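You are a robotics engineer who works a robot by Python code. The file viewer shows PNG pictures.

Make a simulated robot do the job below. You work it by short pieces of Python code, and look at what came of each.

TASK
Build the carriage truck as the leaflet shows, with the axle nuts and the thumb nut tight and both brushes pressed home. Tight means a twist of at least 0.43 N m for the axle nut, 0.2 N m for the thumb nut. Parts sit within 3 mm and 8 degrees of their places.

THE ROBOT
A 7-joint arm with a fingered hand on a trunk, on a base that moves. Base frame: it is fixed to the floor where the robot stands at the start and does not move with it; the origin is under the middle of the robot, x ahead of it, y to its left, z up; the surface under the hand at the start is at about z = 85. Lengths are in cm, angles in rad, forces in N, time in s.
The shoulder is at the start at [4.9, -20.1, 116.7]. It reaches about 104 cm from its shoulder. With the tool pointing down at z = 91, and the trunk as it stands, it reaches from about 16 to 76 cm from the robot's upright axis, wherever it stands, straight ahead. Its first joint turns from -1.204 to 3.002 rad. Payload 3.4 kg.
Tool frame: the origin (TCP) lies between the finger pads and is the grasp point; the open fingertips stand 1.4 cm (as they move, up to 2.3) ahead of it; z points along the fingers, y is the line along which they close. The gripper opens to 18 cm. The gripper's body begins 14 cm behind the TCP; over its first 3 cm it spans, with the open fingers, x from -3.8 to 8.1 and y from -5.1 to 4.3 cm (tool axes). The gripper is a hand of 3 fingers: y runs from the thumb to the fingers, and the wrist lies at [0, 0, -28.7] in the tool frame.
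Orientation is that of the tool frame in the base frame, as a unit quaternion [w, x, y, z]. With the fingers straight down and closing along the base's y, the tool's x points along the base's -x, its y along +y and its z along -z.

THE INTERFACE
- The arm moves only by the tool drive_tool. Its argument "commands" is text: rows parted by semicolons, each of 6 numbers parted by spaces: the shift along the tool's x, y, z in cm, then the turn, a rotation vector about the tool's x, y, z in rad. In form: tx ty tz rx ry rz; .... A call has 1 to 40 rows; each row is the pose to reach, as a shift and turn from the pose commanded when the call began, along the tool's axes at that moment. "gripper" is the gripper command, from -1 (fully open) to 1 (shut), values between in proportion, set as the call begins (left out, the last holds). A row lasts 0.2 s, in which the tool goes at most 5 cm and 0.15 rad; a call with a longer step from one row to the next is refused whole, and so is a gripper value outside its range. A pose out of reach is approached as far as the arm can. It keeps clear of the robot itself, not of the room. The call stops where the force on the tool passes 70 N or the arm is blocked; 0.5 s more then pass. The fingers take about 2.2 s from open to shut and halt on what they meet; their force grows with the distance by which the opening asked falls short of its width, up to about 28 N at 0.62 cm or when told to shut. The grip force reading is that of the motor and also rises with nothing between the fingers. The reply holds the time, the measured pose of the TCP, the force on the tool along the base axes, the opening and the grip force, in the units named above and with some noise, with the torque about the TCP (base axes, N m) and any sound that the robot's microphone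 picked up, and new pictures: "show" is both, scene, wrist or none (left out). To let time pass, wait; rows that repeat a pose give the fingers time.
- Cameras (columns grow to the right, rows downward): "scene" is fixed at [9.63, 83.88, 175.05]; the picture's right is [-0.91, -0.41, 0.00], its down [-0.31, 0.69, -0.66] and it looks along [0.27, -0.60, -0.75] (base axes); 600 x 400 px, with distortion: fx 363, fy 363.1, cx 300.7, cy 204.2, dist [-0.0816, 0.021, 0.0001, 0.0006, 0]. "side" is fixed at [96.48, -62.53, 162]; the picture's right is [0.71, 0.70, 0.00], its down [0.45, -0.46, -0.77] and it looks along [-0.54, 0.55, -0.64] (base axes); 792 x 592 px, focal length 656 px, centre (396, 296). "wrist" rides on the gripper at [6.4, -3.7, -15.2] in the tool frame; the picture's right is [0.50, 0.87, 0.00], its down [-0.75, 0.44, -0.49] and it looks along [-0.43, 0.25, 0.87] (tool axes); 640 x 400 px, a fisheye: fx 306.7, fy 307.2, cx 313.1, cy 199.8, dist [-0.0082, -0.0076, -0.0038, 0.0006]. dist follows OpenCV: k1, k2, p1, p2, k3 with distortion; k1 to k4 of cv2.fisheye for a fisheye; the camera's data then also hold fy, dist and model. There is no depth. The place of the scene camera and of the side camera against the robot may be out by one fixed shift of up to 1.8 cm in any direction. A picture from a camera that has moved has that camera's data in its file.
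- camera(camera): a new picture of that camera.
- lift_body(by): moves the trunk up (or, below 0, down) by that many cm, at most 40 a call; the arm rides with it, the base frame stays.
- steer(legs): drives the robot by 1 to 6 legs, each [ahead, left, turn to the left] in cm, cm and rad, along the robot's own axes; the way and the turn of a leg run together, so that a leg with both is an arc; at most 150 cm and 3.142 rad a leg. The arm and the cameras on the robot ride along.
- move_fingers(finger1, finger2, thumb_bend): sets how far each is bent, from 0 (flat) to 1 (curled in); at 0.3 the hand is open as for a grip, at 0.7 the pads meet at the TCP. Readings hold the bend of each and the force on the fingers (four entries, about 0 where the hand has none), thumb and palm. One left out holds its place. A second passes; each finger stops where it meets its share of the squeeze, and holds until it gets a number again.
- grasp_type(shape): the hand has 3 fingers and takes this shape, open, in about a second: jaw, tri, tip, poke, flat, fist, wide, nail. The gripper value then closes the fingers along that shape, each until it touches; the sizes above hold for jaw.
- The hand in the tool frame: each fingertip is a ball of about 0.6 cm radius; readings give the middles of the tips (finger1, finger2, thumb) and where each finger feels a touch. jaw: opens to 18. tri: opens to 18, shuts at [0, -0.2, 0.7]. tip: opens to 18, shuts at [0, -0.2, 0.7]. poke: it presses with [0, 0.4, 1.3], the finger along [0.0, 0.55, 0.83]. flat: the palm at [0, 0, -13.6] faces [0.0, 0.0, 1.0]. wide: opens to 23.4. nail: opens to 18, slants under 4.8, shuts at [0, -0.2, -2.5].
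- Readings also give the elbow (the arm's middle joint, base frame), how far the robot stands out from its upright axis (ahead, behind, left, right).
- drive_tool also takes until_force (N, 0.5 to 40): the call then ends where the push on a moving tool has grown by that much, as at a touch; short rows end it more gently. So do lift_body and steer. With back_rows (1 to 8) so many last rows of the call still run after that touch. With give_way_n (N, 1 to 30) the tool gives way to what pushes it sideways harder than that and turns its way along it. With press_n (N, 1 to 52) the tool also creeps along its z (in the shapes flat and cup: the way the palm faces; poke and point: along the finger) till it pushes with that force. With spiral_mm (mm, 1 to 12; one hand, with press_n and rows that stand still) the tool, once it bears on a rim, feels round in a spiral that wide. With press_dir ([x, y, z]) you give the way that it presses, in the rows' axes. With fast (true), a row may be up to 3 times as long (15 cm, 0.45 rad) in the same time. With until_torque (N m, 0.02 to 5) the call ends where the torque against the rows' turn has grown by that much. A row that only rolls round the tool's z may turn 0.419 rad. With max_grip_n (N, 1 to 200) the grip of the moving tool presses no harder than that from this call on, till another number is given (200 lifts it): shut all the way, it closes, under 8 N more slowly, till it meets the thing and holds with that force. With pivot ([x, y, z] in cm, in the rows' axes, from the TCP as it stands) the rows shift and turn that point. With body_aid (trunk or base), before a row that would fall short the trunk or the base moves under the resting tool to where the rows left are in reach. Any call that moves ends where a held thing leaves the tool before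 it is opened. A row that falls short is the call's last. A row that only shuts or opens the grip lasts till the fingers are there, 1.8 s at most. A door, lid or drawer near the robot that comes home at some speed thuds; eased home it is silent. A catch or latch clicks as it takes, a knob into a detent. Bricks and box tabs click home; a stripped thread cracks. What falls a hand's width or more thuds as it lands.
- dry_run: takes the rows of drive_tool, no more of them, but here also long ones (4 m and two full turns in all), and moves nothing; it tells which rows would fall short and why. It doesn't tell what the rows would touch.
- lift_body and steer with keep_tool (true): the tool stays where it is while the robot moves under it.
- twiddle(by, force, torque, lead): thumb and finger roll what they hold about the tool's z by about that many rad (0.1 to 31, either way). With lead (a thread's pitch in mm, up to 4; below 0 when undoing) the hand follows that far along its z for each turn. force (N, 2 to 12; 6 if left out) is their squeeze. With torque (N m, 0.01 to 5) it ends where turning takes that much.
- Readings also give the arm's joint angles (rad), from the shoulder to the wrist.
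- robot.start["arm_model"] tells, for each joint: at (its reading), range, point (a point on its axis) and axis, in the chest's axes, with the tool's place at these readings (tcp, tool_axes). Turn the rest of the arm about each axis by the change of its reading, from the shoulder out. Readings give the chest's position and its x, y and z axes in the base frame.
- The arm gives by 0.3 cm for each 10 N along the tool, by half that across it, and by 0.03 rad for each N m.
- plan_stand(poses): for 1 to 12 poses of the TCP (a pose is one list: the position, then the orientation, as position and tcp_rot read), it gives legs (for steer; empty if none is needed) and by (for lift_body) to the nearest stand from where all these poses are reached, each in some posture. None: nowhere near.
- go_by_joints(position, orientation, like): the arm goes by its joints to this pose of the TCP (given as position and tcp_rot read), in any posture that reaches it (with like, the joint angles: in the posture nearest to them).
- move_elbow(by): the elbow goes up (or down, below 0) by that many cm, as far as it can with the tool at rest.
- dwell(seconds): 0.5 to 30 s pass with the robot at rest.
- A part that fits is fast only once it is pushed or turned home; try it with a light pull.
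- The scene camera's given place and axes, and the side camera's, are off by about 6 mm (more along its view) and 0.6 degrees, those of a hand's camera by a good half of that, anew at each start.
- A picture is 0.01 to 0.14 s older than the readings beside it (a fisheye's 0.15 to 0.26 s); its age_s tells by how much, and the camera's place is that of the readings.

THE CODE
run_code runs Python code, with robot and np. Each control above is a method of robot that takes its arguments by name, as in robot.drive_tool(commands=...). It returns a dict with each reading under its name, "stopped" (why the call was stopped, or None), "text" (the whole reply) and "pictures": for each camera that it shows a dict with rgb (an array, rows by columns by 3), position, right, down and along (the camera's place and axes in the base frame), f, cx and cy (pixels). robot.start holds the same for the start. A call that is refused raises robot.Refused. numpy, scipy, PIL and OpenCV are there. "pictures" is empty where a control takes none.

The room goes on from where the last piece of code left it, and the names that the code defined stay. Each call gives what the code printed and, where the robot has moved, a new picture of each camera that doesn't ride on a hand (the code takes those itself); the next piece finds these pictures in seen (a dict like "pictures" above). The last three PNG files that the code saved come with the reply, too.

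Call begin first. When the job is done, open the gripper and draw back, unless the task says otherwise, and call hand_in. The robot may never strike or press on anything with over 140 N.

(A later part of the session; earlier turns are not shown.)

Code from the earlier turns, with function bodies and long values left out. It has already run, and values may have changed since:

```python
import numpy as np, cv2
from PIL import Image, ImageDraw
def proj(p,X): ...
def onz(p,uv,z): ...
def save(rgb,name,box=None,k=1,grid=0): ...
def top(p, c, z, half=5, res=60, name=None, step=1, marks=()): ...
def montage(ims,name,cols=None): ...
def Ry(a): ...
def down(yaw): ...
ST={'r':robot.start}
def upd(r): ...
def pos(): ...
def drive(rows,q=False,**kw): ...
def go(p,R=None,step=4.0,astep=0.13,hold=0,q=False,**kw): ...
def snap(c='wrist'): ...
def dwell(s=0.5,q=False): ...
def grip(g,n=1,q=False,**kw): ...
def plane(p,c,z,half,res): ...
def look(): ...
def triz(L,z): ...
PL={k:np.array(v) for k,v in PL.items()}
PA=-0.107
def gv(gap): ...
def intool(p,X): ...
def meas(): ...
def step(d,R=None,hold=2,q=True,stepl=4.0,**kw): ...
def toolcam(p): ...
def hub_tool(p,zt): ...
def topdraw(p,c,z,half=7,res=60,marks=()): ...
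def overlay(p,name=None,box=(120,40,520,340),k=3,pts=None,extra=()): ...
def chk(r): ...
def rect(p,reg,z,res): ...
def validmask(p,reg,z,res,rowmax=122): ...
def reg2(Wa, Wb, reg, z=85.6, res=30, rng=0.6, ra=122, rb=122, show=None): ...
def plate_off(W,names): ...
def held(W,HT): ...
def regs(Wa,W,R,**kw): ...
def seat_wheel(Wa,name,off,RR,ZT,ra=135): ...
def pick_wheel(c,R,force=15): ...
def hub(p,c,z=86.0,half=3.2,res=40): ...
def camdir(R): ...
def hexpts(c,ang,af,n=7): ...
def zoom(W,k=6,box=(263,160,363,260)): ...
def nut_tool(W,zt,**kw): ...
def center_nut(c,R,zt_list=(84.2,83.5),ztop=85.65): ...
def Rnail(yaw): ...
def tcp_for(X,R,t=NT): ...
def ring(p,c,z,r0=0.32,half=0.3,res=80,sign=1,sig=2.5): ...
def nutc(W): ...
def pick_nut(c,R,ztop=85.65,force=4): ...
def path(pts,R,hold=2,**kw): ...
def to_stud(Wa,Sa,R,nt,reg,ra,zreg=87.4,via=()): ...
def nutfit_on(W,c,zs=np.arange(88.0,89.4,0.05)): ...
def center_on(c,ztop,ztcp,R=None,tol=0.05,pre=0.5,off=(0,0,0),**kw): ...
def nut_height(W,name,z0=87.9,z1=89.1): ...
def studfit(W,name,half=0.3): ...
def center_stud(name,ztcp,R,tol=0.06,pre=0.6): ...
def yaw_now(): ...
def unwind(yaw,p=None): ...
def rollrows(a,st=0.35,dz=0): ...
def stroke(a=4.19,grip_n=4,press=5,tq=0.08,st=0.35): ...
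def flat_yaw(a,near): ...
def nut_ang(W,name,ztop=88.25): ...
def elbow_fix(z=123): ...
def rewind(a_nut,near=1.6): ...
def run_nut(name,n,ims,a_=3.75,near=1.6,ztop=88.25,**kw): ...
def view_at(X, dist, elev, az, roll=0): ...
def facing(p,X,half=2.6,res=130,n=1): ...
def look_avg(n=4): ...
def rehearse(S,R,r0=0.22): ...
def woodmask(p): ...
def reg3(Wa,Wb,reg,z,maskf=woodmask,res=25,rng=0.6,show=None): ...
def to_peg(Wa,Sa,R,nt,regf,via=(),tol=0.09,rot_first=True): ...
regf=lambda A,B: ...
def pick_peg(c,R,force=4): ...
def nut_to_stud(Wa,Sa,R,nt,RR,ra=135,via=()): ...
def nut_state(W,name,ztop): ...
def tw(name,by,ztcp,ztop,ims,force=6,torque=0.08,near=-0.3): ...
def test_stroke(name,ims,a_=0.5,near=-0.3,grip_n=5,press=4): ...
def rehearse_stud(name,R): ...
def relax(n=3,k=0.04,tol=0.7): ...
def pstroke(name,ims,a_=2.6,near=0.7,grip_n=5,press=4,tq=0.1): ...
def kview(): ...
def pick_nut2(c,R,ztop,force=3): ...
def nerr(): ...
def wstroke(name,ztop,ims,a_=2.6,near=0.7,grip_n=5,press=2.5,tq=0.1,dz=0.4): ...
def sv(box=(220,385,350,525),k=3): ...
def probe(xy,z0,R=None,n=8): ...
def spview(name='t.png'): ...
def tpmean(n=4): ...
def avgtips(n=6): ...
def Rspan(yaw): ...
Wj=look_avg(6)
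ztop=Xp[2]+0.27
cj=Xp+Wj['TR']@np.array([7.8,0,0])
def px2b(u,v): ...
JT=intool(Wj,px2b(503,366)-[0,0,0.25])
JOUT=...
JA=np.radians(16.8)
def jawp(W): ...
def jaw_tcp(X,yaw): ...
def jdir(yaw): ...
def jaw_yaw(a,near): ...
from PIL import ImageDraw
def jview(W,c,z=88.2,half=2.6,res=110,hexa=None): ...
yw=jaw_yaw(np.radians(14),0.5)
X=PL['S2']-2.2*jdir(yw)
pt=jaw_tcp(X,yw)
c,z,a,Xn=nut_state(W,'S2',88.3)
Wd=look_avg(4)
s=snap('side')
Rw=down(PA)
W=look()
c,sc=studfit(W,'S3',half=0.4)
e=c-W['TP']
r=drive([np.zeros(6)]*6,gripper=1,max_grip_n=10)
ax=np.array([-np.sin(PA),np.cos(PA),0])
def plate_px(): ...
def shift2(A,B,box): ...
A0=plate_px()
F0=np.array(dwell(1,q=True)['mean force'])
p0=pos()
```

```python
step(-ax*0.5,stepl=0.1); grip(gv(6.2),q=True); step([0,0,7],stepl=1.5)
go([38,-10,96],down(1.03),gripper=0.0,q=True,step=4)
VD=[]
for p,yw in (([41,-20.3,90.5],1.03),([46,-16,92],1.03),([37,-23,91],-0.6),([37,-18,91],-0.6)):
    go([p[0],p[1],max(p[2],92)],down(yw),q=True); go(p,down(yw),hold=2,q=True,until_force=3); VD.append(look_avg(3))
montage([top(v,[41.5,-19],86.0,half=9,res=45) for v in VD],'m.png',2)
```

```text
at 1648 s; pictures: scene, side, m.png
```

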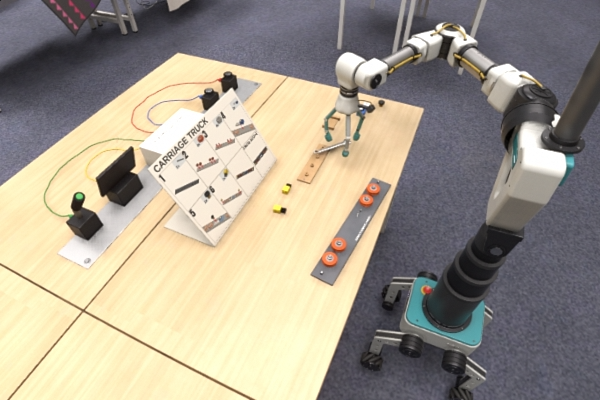

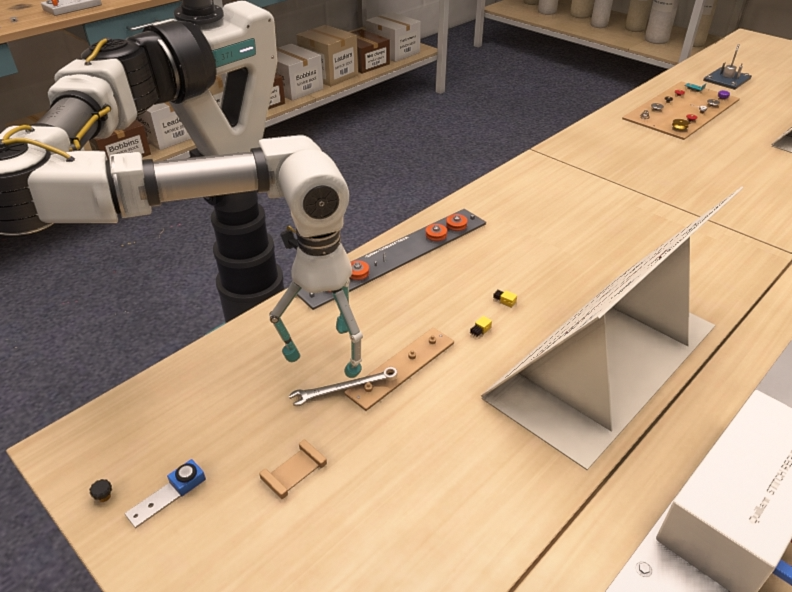

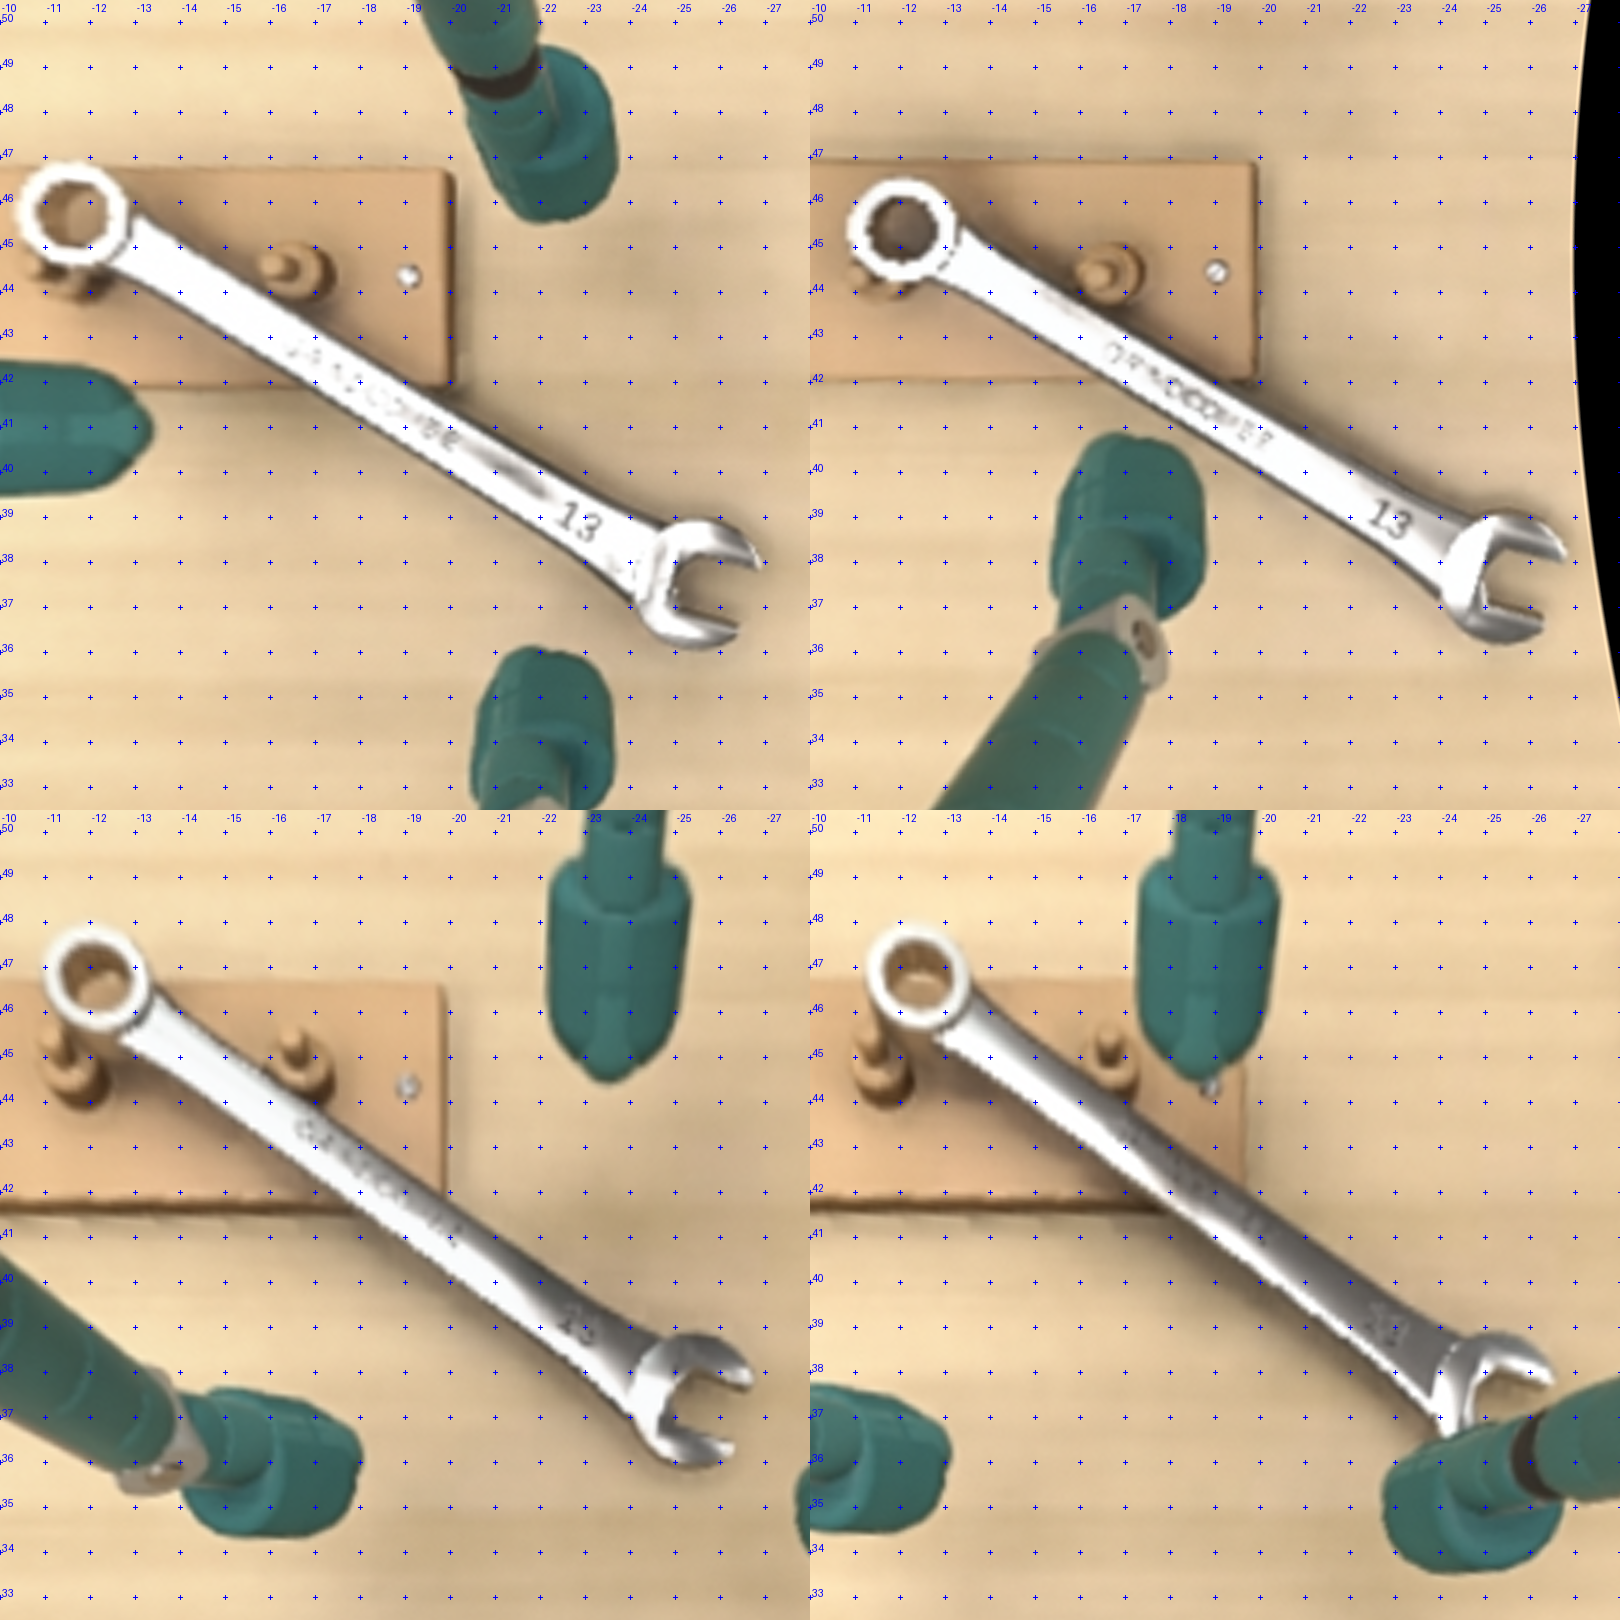

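```python
def mp(i,u,v):
    u-=810*(i%2); v-=810*(i//2); return (VD[i],(50.5-v/45,-10-u/45))
pts={'ring':[(0,73,212),(1,901,229),(2,97,975),(3,917,972)],
 '13':[(0,578,521),(1,1389,518),(2,577,1325),(3,1386,1324)],
 'E':[(0,449,437),(1,1262,437),(2,452,1234),(3,1262,1232)],
 'tipA':[(0,759,566),(1,1566,556),(2,750,1380),(3,1552,1378)],
 'tipB':[(0,738,632),(1,1543,624),(2,733,1449)],
 'screw':[(0,408,276),(1,1216,271),(2,407,1086)],
 'peg0':[(0,276,265),(1,1093,271),(2,293,1043),(3,1107,1044)]}
for k,L in pts.items(): print(k,triz([mp(*q) for q in L],86.0))
```

```text
ring (array([ 45.451, -12.893,  87.63 ]), [0.06308493599465617, 0.003915631946408735, 0.07088976772937546, 0.11021950528336955])
13 (array([ 38.998, -22.834,  86.089]), [0.07501878527398677, 0.04073064393683784, 0.019289089756498942, 0.06783795162671007])
E (array([ 40.86 , -20.077,  86.36 ]), [0.08133499978337891, 0.030601462534571588, 0.01593214174292935, 0.09267371939884976])
tipA (array([ 37.979, -26.779,  85.595]), [0.13127315461101755, 0.0803178818536634, 0.03793618079944436, 0.13137530309302628])
tipB (array([ 36.419, -26.355,  85.593]), [0.05243881300952242, 0.041650909614928025, 0.0183556765746433])
screw (array([ 44.436, -19.011,  85.88 ]), [0.04779249597028362, 0.03698674848563741, 0.02098677061023896])
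peg0 (array([ 44.508, -16.703,  87.015]), [0.0834592704783207, 0.07432067705527212, 0.10616473142373666, 0.05531888233418642])
at 1648 s; pictures: none, as the robot has not moved
```

```python
u=np.array([np.cos(np.radians(237)),np.sin(np.radians(237)),0])
Gp=np.array([40.86,-20.077,86.13])+u*0.25+[0,0,-0.03]   # mid-plane of the shank at the grip
Rg=down(0.995)@Ry(-0.11); print(Rg[:,0])
go([40,-20,93],down(0.3),q=True,gripper=0.6); go([40,-20,93],Rg,q=True)
r=upd(robot.move_fingers(finger1=0.655,finger2=0.655,thumb_bend=0.62)); print(r['fingertips'])
pg=Gp-Rg@np.array([0,-0.55,0.7])
go(pg+[0,0,1.6],Rg,hold=2,step=1.5,until_force=2)
def gview(c,z,name='t.png',half=6,res=80):
    W=look_avg(3)
    tips=[W['TP']+W['TR']@np.array(t) for t in ST['r']['fingertips']]; print(np.round(tips,2).tolist(),W['TP'],ST['r']['bend'])
    top(W,c,z,half=half,res=res,name=name,marks=[(t[0],t[1],0.55) for t in tips]); return W
W=gview(Gp,86.35); print(pg)
```

```text
[-0.541 -0.834 -0.11 ]
[[1.51, 0.88, 0.7], [-1.51, 0.93, 0.7], [0.01, -2.46, 0.78]]
t 1655.5 p [40.2, -20.27, 88.29] z [ 0.062  0.091 -0.994] yaw 0.998 F [-1.1, -0.1, 0.3] T [0.0, -0.01, -0.04] gap 2.18 gf 0.0 ff [0.0, 0.1, 0.1, 0.1, 0.0, 0.0] stop None
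[[38.64, -20.98, 87.47], [40.23, -18.43, 87.8], [42.27, -21.53, 87.56]] [ 40.155 -20.26   88.332] [0.65, 0.65, 0.62]
[ 40.221 -20.052  86.796]
at 1655 s; pictures: scene, side, t.png
```

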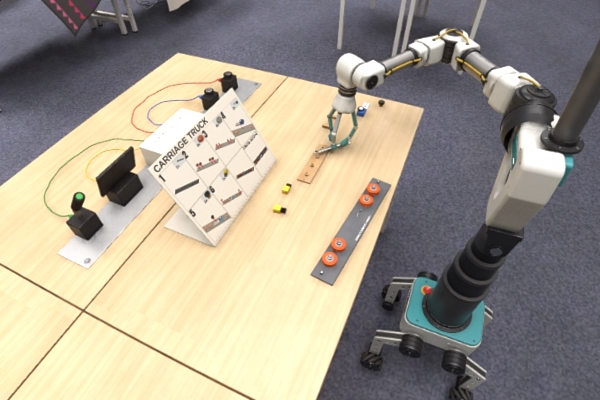

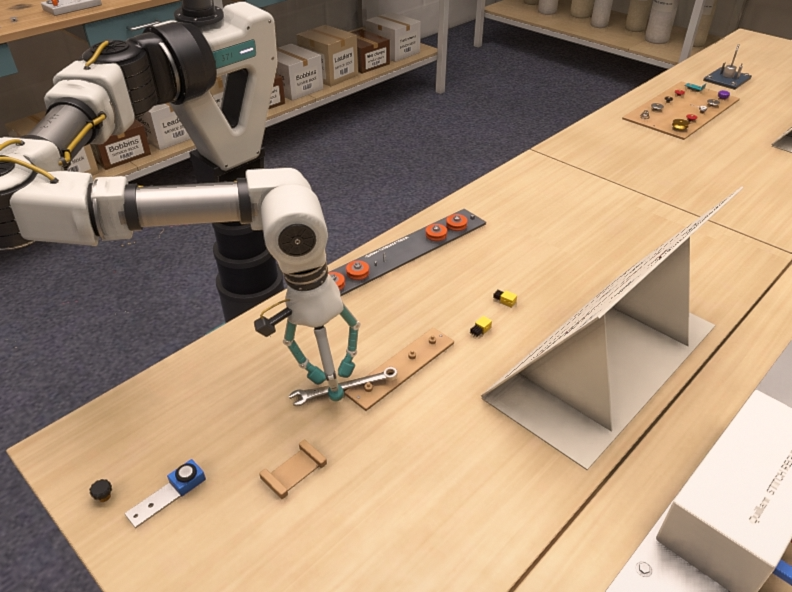

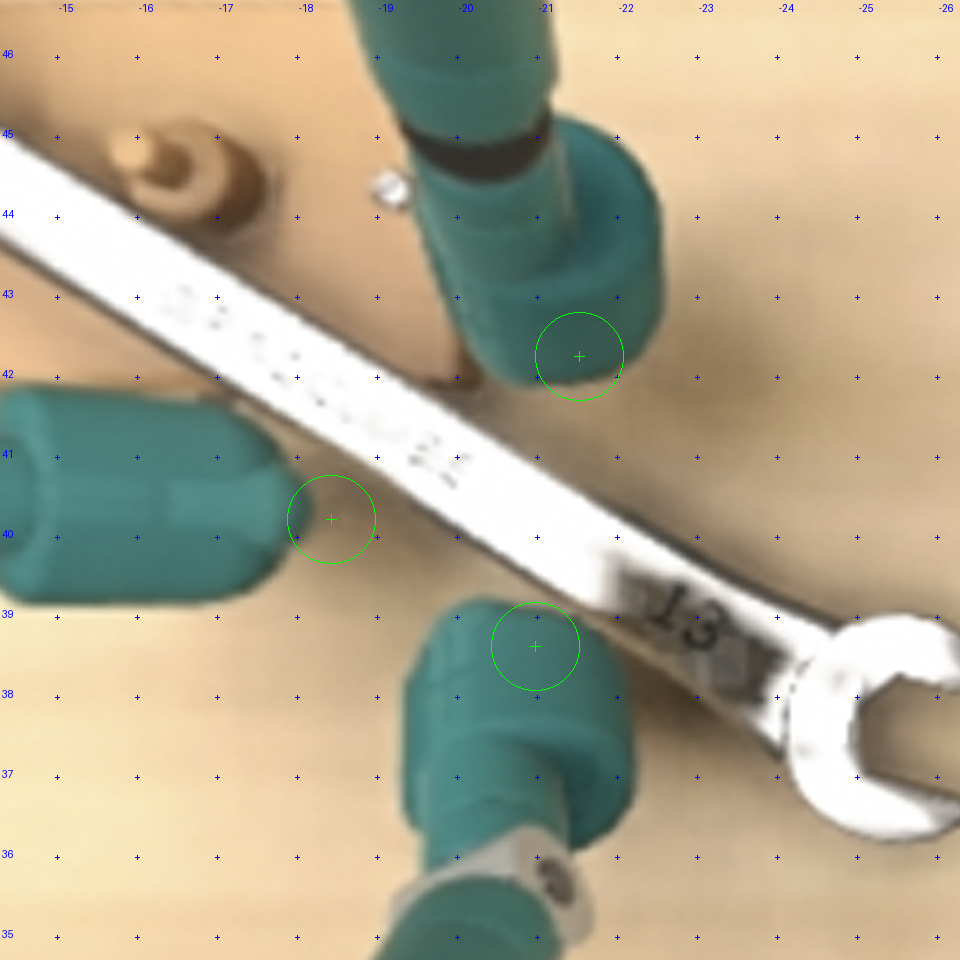

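```python
p=tpmean(); r=step([0.03,0.05,pg[2]-p[2]],stepl=0.15,until_force=2,q=False); print(r.get('touch'))
p=tpmean(); print(p,pg)
if abs(p[2]-pg[2])>0.06: step([0,0,pg[2]-p[2]],stepl=0.05); p=tpmean(); print(p)
r=step(-Rg[:,1]*0.2,stepl=0.05,q=False); print(tpmean())
for b in (0.645,0.66):
    r=upd(robot.move_fingers(thumb_bend=b)); print(r['fingertips'],r['finger forces'],r.get('touch'),r['bend'],r['finger_force'])
W=gview(Gp,86.35)
```

```text
t 1658.2 p [40.16, -19.92, 86.95] z [ 0.062  0.091 -0.994] yaw 0.998 F [0.7, 0.2, -0.7] T [-0.02, -0.03, 0.01] gap 2.18 gf 0.0 ff [0.1, 0.0, 0.0, 0.0, 0.0, 0.1] stop None
None
[ 40.1   -19.939  86.947] [ 40.221 -20.052  86.796]
[ 40.251 -20.058  86.844]
t 1660.8 p [40.41, -20.41, 86.76] z [ 0.062  0.091 -0.994] yaw 0.998 F [0.1, 0.1, 0.5] T [0.04, 0.02, 0.0] gap 2.15 gf 0.3 ff [0.2, 0.2, 0.0, 0.1, 0.1, 0.1] stop None
[ 40.398 -20.344  86.733]
[[1.51, 0.88, 0.7], [-1.51, 0.93, 0.7], [0.03, -2.06, 0.76]] [0.3, 0.2, 0.0, 0.0, 0.1, 0.0] None [0.65, 0.65, 0.64] 0.2
[[1.63, 0.76, 0.67], [-1.59, 0.8, 0.75], [-0.05, -1.61, 0.6]] [0.5, 1.3, 0.0, 0.0, 1.3, 0.0] [[1.56, 0.29, 0.69], [-1.56, 0.29, 0.69], [-0.01, -1.13, 0.6]] [0.65, 0.65, 0.65] 2.0
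[[38.91, -21.22, 85.87], [40.62, -18.5, 86.14], [41.81, -21.11, 86.13]] [ 40.389 -20.33   86.717] [0.65, 0.65, 0.65]
at 1663 s; pictures: scene, side, t.png
```

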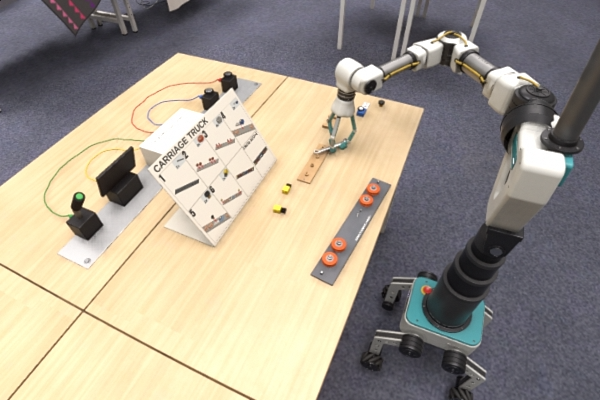

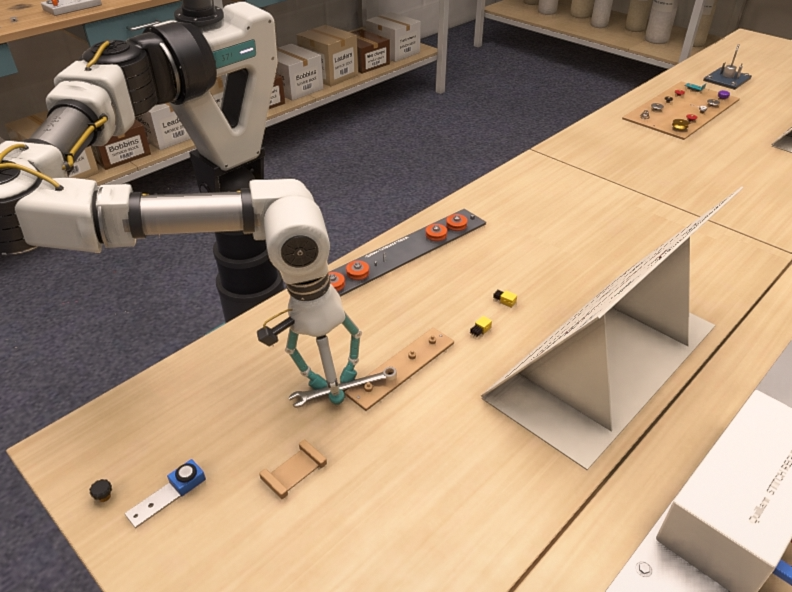

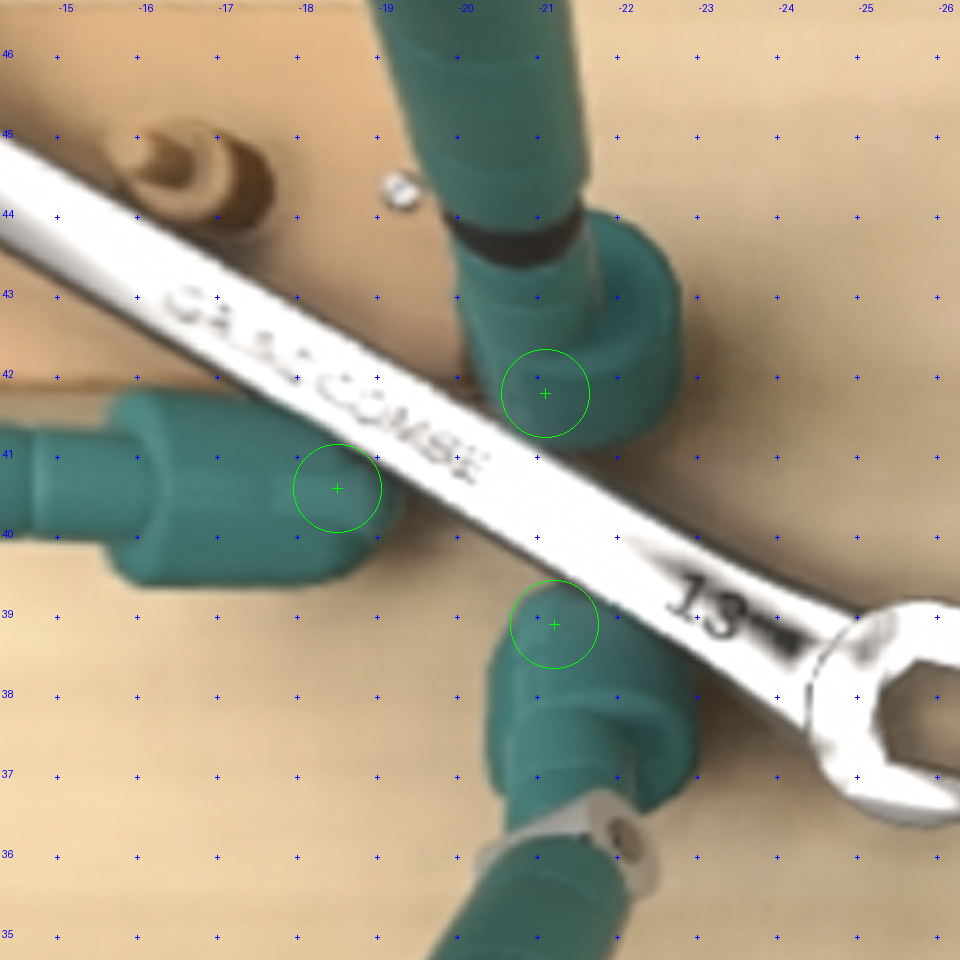

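```python
def gs(r=None):
    r=r or ST['r']; print('  tips',r['fingertips'],'ff',[r['finger forces'][i] for i in (0,1,4)],'touch',r.get('touch'),r['bend'])
for b in (0.672,0.684):
    r=upd(robot.move_fingers(thumb_bend=b)); gs()
    step(-Rg[:,1]*0.15,stepl=0.05,hold=1); gs()
r=step([0,0,0.45],stepl=0.1,q=False); gs()
Wc=[]; Sc=[]
for i in range(5):
    Wc.append(look_avg(2)); Sc.append(sv((280,360,410,420),4)); dwell(4,q=True); gs()
import cv2
def regimg(Wa,Wb,X,h=14):
    uv=proj(Wa,X)[0]; u_,v_=int(uv[0]),int(uv[1])
    return shift2(Wa['rgb'].astype(float).mean(2),Wb['rgb'].astype(float).mean(2),(u_-h,v_-h,u_+h,v_+h))
W0=Wc[0]
for Wi in Wc[1:]:
    print([regimg(W0,Wi,W0['TP']+W0['TR']@np.array(q)) for q in ([6.0,-0.2,0.5],[-8.7,-0.2,0.2],[0,-0.2,0.5])])
montage([Sc[0],Sc[-1]],'m.png'); save(Wc[-1]['rgb'],'w.png',box=(180,40,460,330),k=3)
```

```text
tips [[1.61, 0.73, 0.84], [-1.5, 0.64, 0.79], [-0.02, -1.56, 0.7]] ff [1.6, 2.9, 4.0] touch [[1.56, 0.19, 0.73], [-1.52, 0.24, 0.75], [0.04, -1.2, 0.68]] [0.65, 0.65, 0.66]
  tips [[1.61, 0.73, 0.84], [-1.51, 0.83, 0.83], [-0.08, -1.49, 0.69]] ff [2.0, 3.4, 3.6] touch [[1.58, 0.19, 0.71], [-1.52, 0.37, 0.74], [0.03, -1.09, 0.7]] [0.65, 0.65, 0.66]
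  tips [[1.49, 0.81, 0.78], [-1.51, 0.95, 0.79], [0.02, -1.43, 0.76]] ff [2.6, 3.1, 5.2] touch [[1.52, 0.29, 0.72], [-1.55, 0.4, 0.61], [0.04, -1.02, 0.85]] [0.65, 0.65, 0.67]
  tips [[1.49, 0.81, 0.78], [-1.51, 0.95, 0.79], [0.02, -1.43, 0.76]] ff [2.9, 3.8, 4.7] touch [[1.49, 0.42, 0.73], [-1.52, 0.52, 0.61], [0.07, -0.93, 0.71]] [0.65, 0.65, 0.67]
t 1670.4 p [40.66, -20.28, 87.3] z [ 0.062  0.09  -0.994] yaw 0.992 F [-0.4, 0.3, 0.1] T [0.02, 0.0, 0.01] gap 1.08 gf 0.2 ff [0.1, 0.2, 0.0, 0.0, 0.0, 0.0] stop stopped in row 7: the held thing left the tool; the commanded pose is now the measured one
  tips [[1.66, 0.89, 0.69], [-1.49, 0.9, 0.77], [0.04, -1.01, 0.75]] ff [0.1, 0.2, 0.0] touch None [0.65, 0.65, 0.68]
  tips [[1.5, 0.95, 0.67], [-1.49, 0.9, 0.77], [0.04, -1.01, 0.75]] ff [0.0, 0.3, 0.1] touch None [0.65, 0.65, 0.68]
  tips [[1.5, 0.95, 0.67], [-1.49, 0.9, 0.77], [0.04, -1.01, 0.75]] ff [0.0, 0.3, 0.0] touch None [0.65, 0.65, 0.68]
  tips [[1.5, 0.95, 0.67], [-1.49, 0.9, 0.77], [0.04, -1.01, 0.75]] ff [0.1, 0.1, 0.1] touch None [0.65, 0.65, 0.68]
  tips [[1.5, 0.95, 0.67], [-1.49, 0.9, 0.77], [0.04, -1.01, 0.75]] ff [0.1, 0.2, 0.0] touch None [0.65, 0.65, 0.68]
  tips [[1.5, 0.95, 0.67], [-1.49, 0.9, 0.77], [0.04, -1.01, 0.75]] ff [0.1, 0.2, 0.0] touch None [0.65, 0.65, 0.68]
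[array([-0.63, -0.03], dtype=float32), array([-0.09,  0.05], dtype=float32), array([-0.39, -0.17], dtype=float32)]
[array([-0.68, -0.19], dtype=float32), array([-0.09,  0.05], dtype=float32), array([-0.47, -0.18], dtype=float32)]
[array([-0.72, -0.25], dtype=float32), array([-0.06,  0.04], dtype=float32), array([-0.47, -0.21], dtype=float32)]
[array([-0.81, -0.38], dtype=float32), array([-0.04,  0.04], dtype=float32), array([-0.45, -0.23], dtype=float32)]
at 1690 s; pictures: scene, side, m.png, w.png
```

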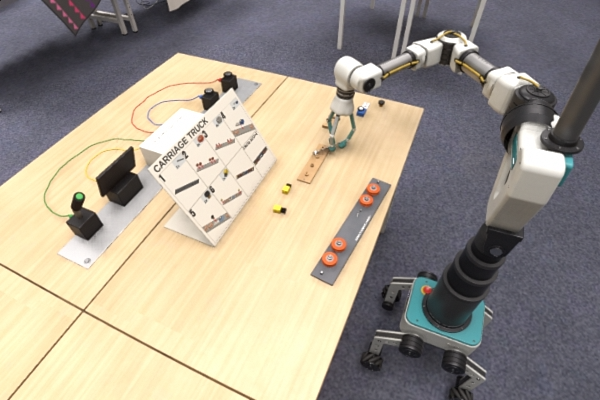

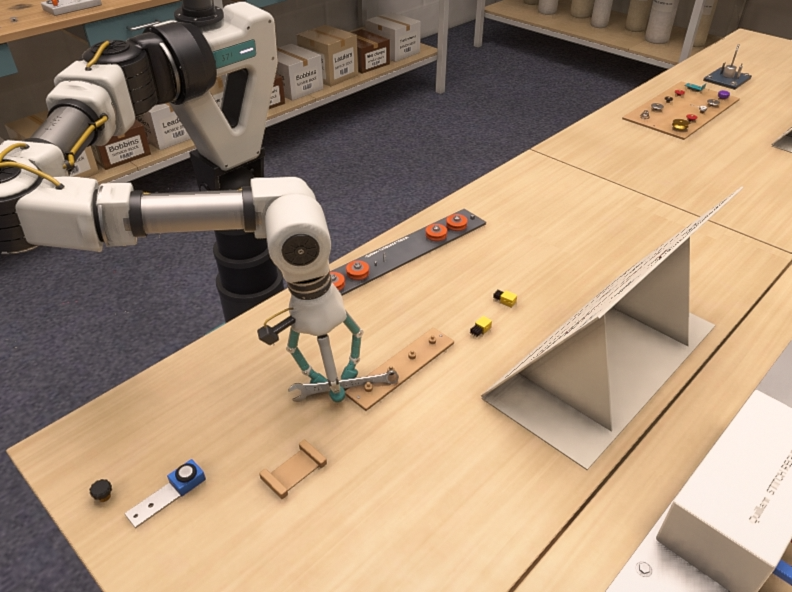

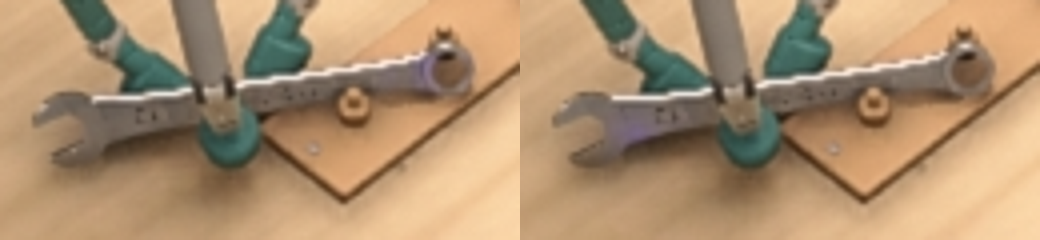

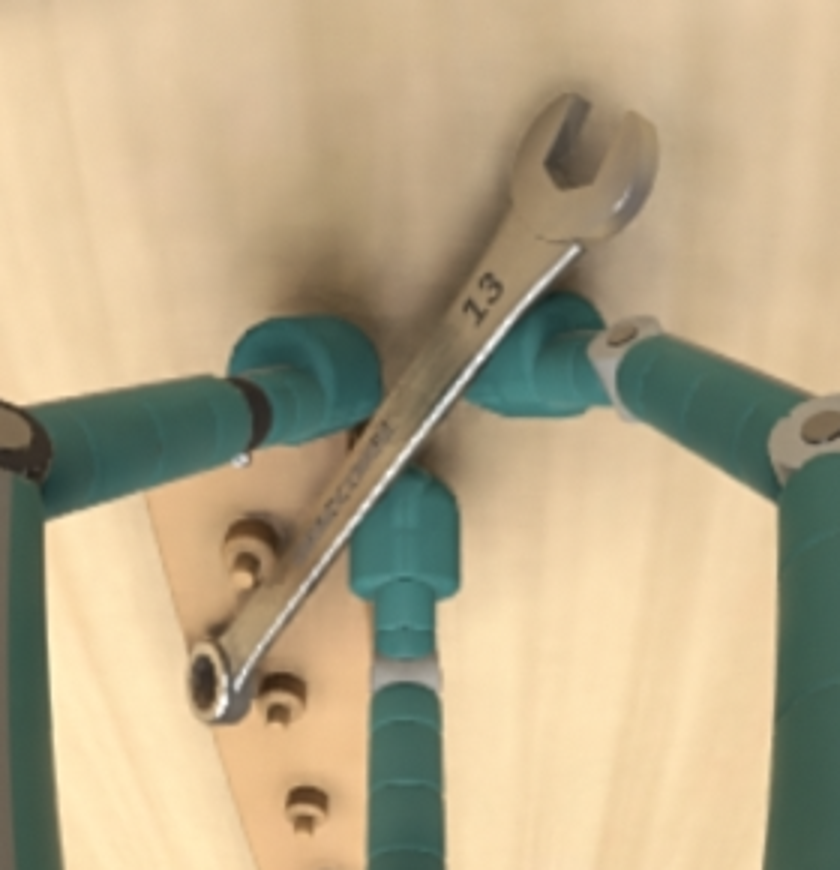

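```python
W=look_avg(4)
top(W,[42.5,-18.5],86.5,half=9,res=55,name='t.png')
s=snap('side'); a=s['rgb'].astype(float)
for i in range(3): a+=snap('side')['rgb']
s['rgb']=(a/4).astype(np.uint8); save(s['rgb'],'s.png',box=(280,355,410,420),k=9)
print(W['position'],W['TP'])
```

```text
[ 39.349 -29.437 102.335] [ 40.652 -20.282  87.247]
at 1690 s; pictures: t.png, s.png
```

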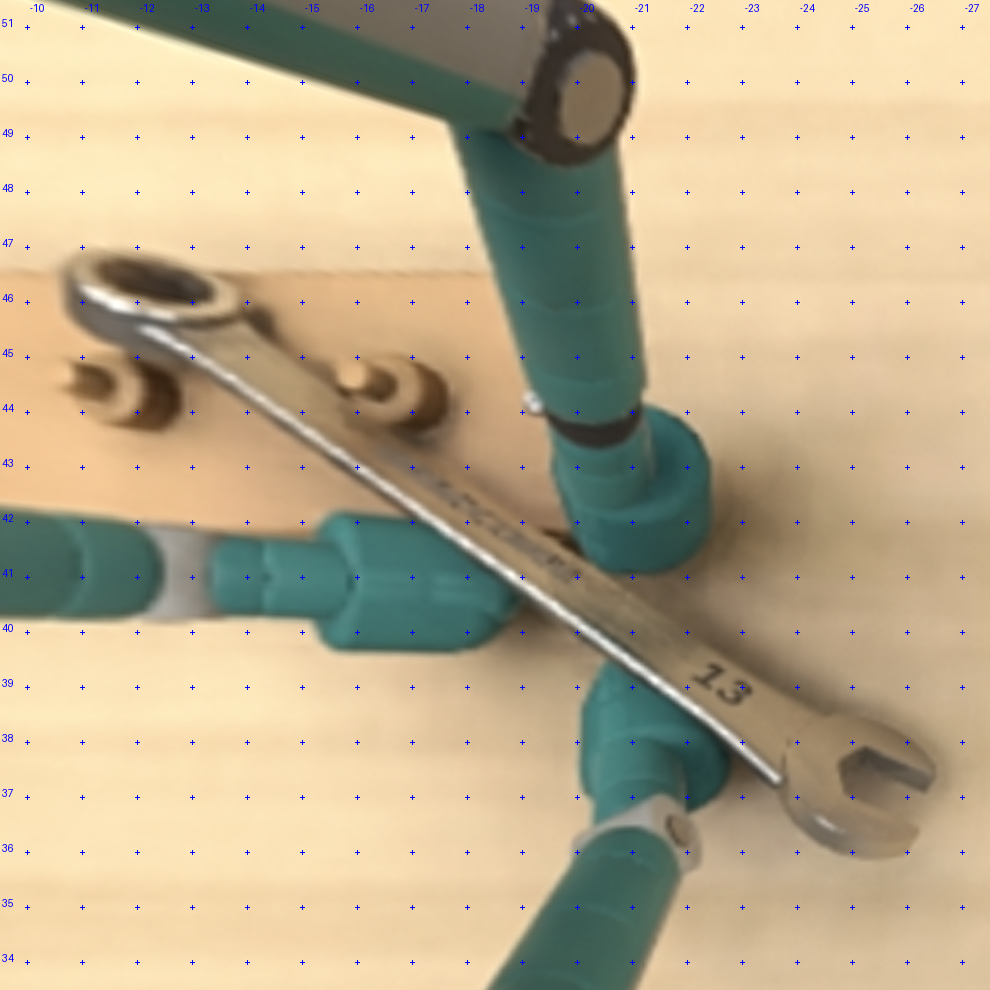

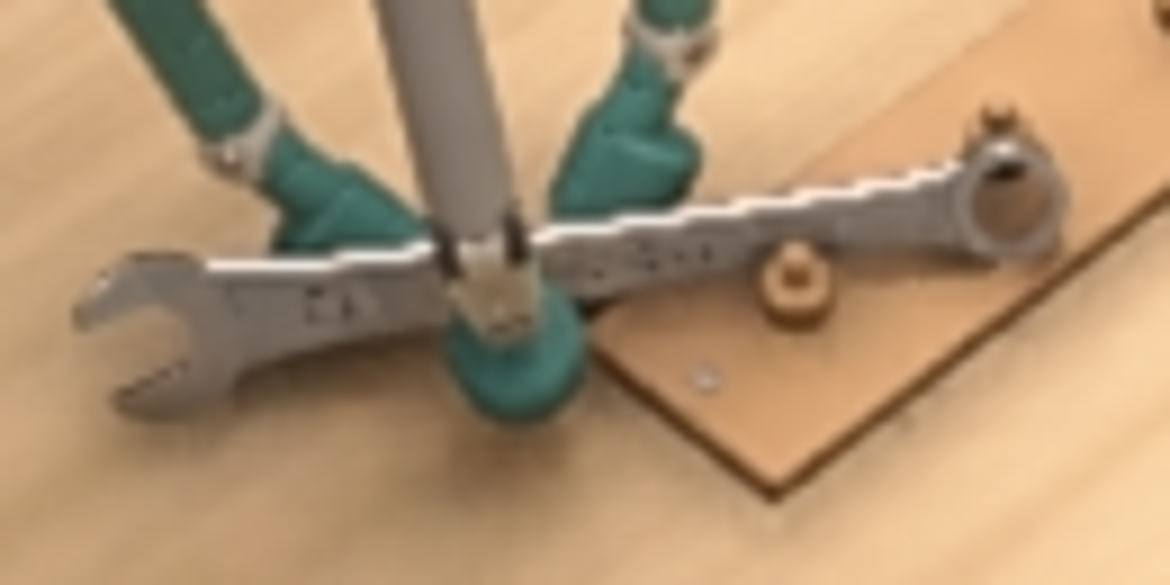

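```python
step([0,0,0.12],stepl=0.05,hold=1)
ims=[]
for b in (0.695,0.705,0.715,0.725):
    r=upd(robot.move_fingers(thumb_bend=b)); gs(); ims.append(sv((280,360,410,420),4))
montage(ims,'m.png',2); W=look_avg(2); save(W['rgb'],'w.png',box=(180,40,460,330),k=3); print(W['TP'])
```

```text
tips [[1.5, 0.95, 0.67], [-1.49, 0.77, 0.69], [0.02, -0.83, 0.68]] ff [0.1, 0.3, 0.4] touch [None, None, [0.01, -0.34, 0.91]] [0.65, 0.65, 0.69]
  tips [[1.5, 0.95, 0.67], [-1.61, 0.9, 0.84], [0.03, -0.64, 0.72]] ff [0.1, 0.4, 0.6] touch [None, [-1.58, 0.25, 0.81], [0.01, -0.16, 0.62]] [0.65, 0.65, 0.69]
  tips [[1.54, 0.74, 0.77], [-1.54, 0.83, 0.76], [-0.07, -0.67, 0.57]] ff [2.0, 2.1, 3.8] touch [[1.51, 0.16, 0.73], [-1.49, 0.23, 0.74], [-0.02, -0.2, 0.72]] [0.65, 0.65, 0.69]
  tips [[1.42, 1.14, 0.68], [-1.64, 1.09, 0.67], [-0.01, -0.16, 0.49]] ff [2.5, 2.6, 5.2] touch [[1.49, 0.67, 0.55], [-1.54, 0.59, 0.62], [0.0, 0.22, 0.57]] [0.64, 0.64, 0.72]
[ 40.617 -20.301  87.271]
at 1696 s; pictures: scene, side, m.png, w.png
```

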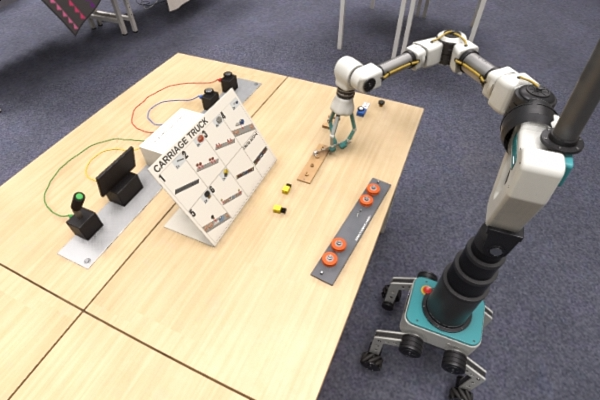

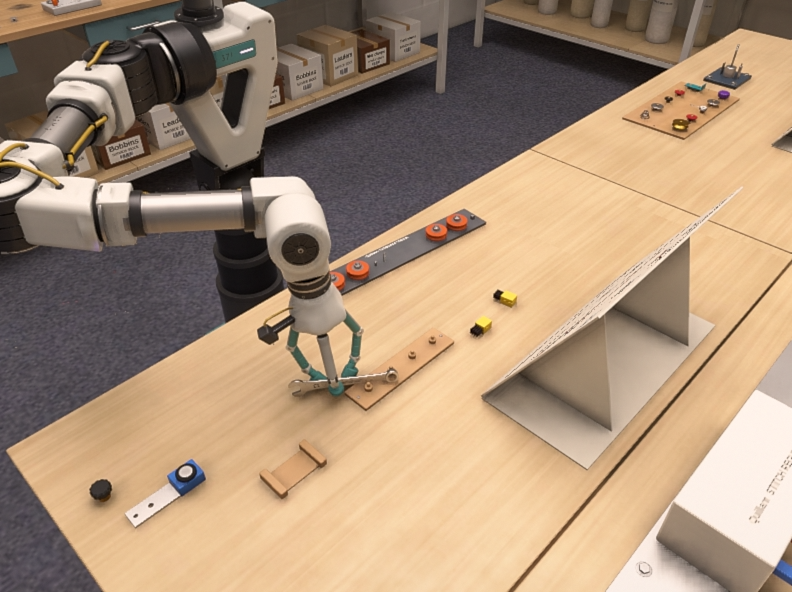

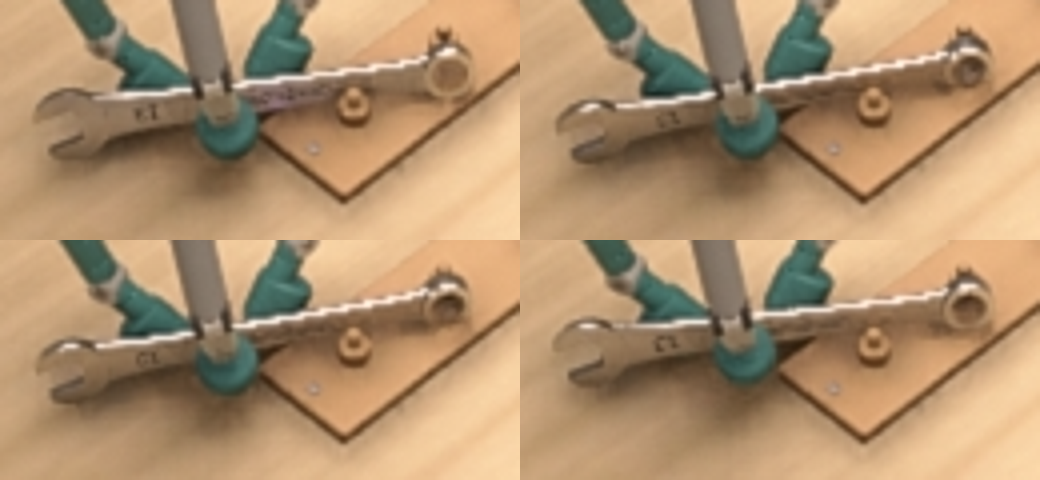

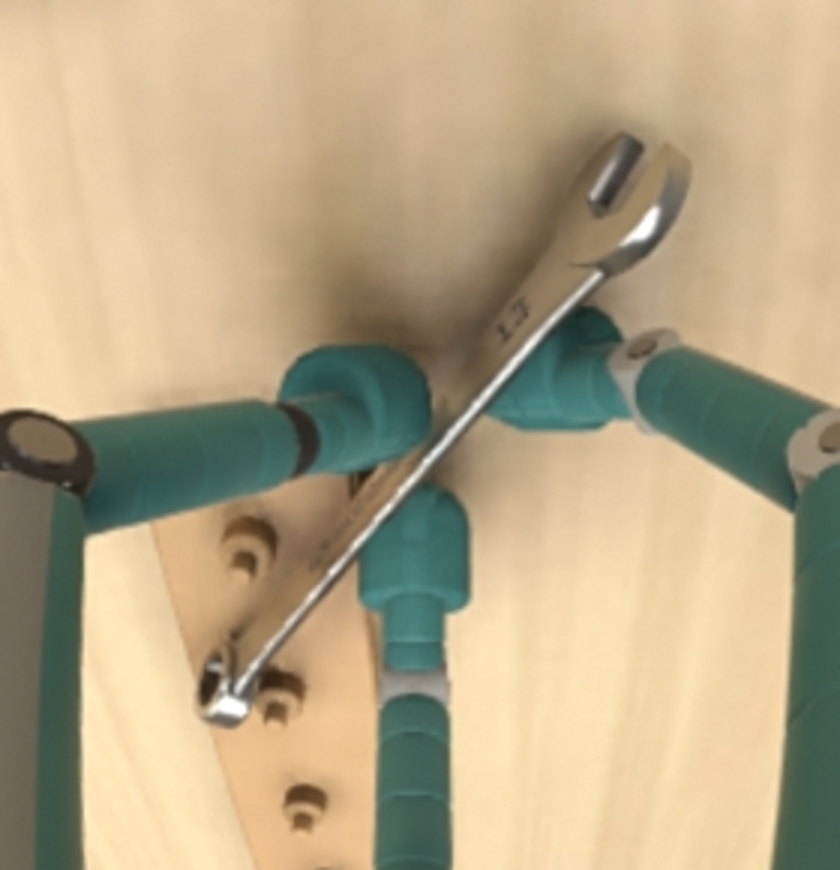

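```python
r=step(np.array([0,0,0.5])-Rg[:,1]*0.15,stepl=0.1,q=False); gs()
def creep(n=4,dt=4,qs=([6.0,0.4,0.5],[-8.7,0.4,0.2],[2.8,0.4,0.1],[-4,0.4,0.1]),h=12):
    Wc=[look_avg(3)]
    for i in range(n):
        dwell(dt,q=True); gs(); Wc.append(look_avg(3)); W0=Wc[0]
        print(ST['r']['time'],[None if (x:=regimg(W0,Wc[-1],W0['TP']+W0['TR']@np.array(q),h)) is None else x.tolist() for q in qs])
        if ST['r']['finger forces'][4]<0.8: break
    return Wc
Wc=creep()
montage([zoom(Wc[0],3,(200,40,440,310)),zoom(Wc[-1],3,(200,40,440,310))],'m.png')
```

```text
t 1697.9 p [40.82, -20.32, 87.82] z [ 0.062  0.09  -0.994] yaw 0.992 F [-0.1, -0.5, -1.5] T [0.0, 0.0, -0.01] gap 0.55 gf 5.8 ff [2.6, 2.6, 0.0, 0.0, 5.1, 0.0] stop None
  tips [[1.42, 1.14, 0.68], [-1.57, 0.98, 0.67], [-0.01, -0.16, 0.49]] ff [2.6, 2.6, 5.1] touch [[1.5, 0.7, 0.59], [-1.56, 0.71, 0.62], [-0.03, 0.21, 0.61]] [0.64, 0.64, 0.72]
  tips [[1.42, 1.14, 0.68], [-1.57, 0.98, 0.67], [-0.01, -0.16, 0.49]] ff [2.6, 2.7, 5.1] touch [[1.57, 0.7, 0.54], [-1.62, 0.6, 0.59], [0.05, 0.18, 0.64]] [0.64, 0.64, 0.72]
1701.9 [[-0.20000000298023224, 0.3799999952316284], [0.03999999910593033, -0.0], [0.009999999776482582, -0.019999999552965164], [0.019999999552965164, -0.03999999910593033]]
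  tips [[1.42, 1.14, 0.68], [-1.57, 0.98, 0.67], [-0.01, -0.16, 0.49]] ff [2.6, 2.6, 5.0] touch [[1.45, 0.64, 0.64], [-1.64, 0.63, 0.58], [-0.04, 0.26, 0.58]] [0.64, 0.64, 0.72]
1705.9 [[0.029999999329447746, -0.009999999776482582], [0.03999999910593033, -0.009999999776482582], [0.0, -0.009999999776482582], [0.019999999552965164, -0.03999999910593033]]
  tips [[1.42, 1.14, 0.68], [-1.57, 0.98, 0.67], [-0.01, -0.16, 0.49]] ff [2.6, 2.6, 5.1] touch [[1.47, 0.74, 0.66], [-1.68, 0.51, 0.64], [-0.04, 0.12, 0.59]] [0.64, 0.64, 0.72]
1709.9 [[0.2199999988079071, -0.38999998569488525], [0.029999999329447746, -0.019999999552965164], [0.0, -0.009999999776482582], [-0.009999999776482582, 0.019999999552965164]]
  tips [[1.42, 1.14, 0.68], [-1.57, 0.98, 0.67], [-0.01, -0.16, 0.49]] ff [2.5, 2.6, 5.2] touch [[1.49, 0.69, 0.62], [-1.58, 0.57, 0.54], [0.03, 0.26, 0.6]] [0.64, 0.64, 0.72]
1713.9 [[0.4099999964237213, -0.5600000023841858], [0.019999999552965164, -0.009999999776482582], [-0.009999999776482582, -0.0], [0.019999999552965164, -0.029999999329447746]]
at 1714 s; pictures: scene, side, m.png
```

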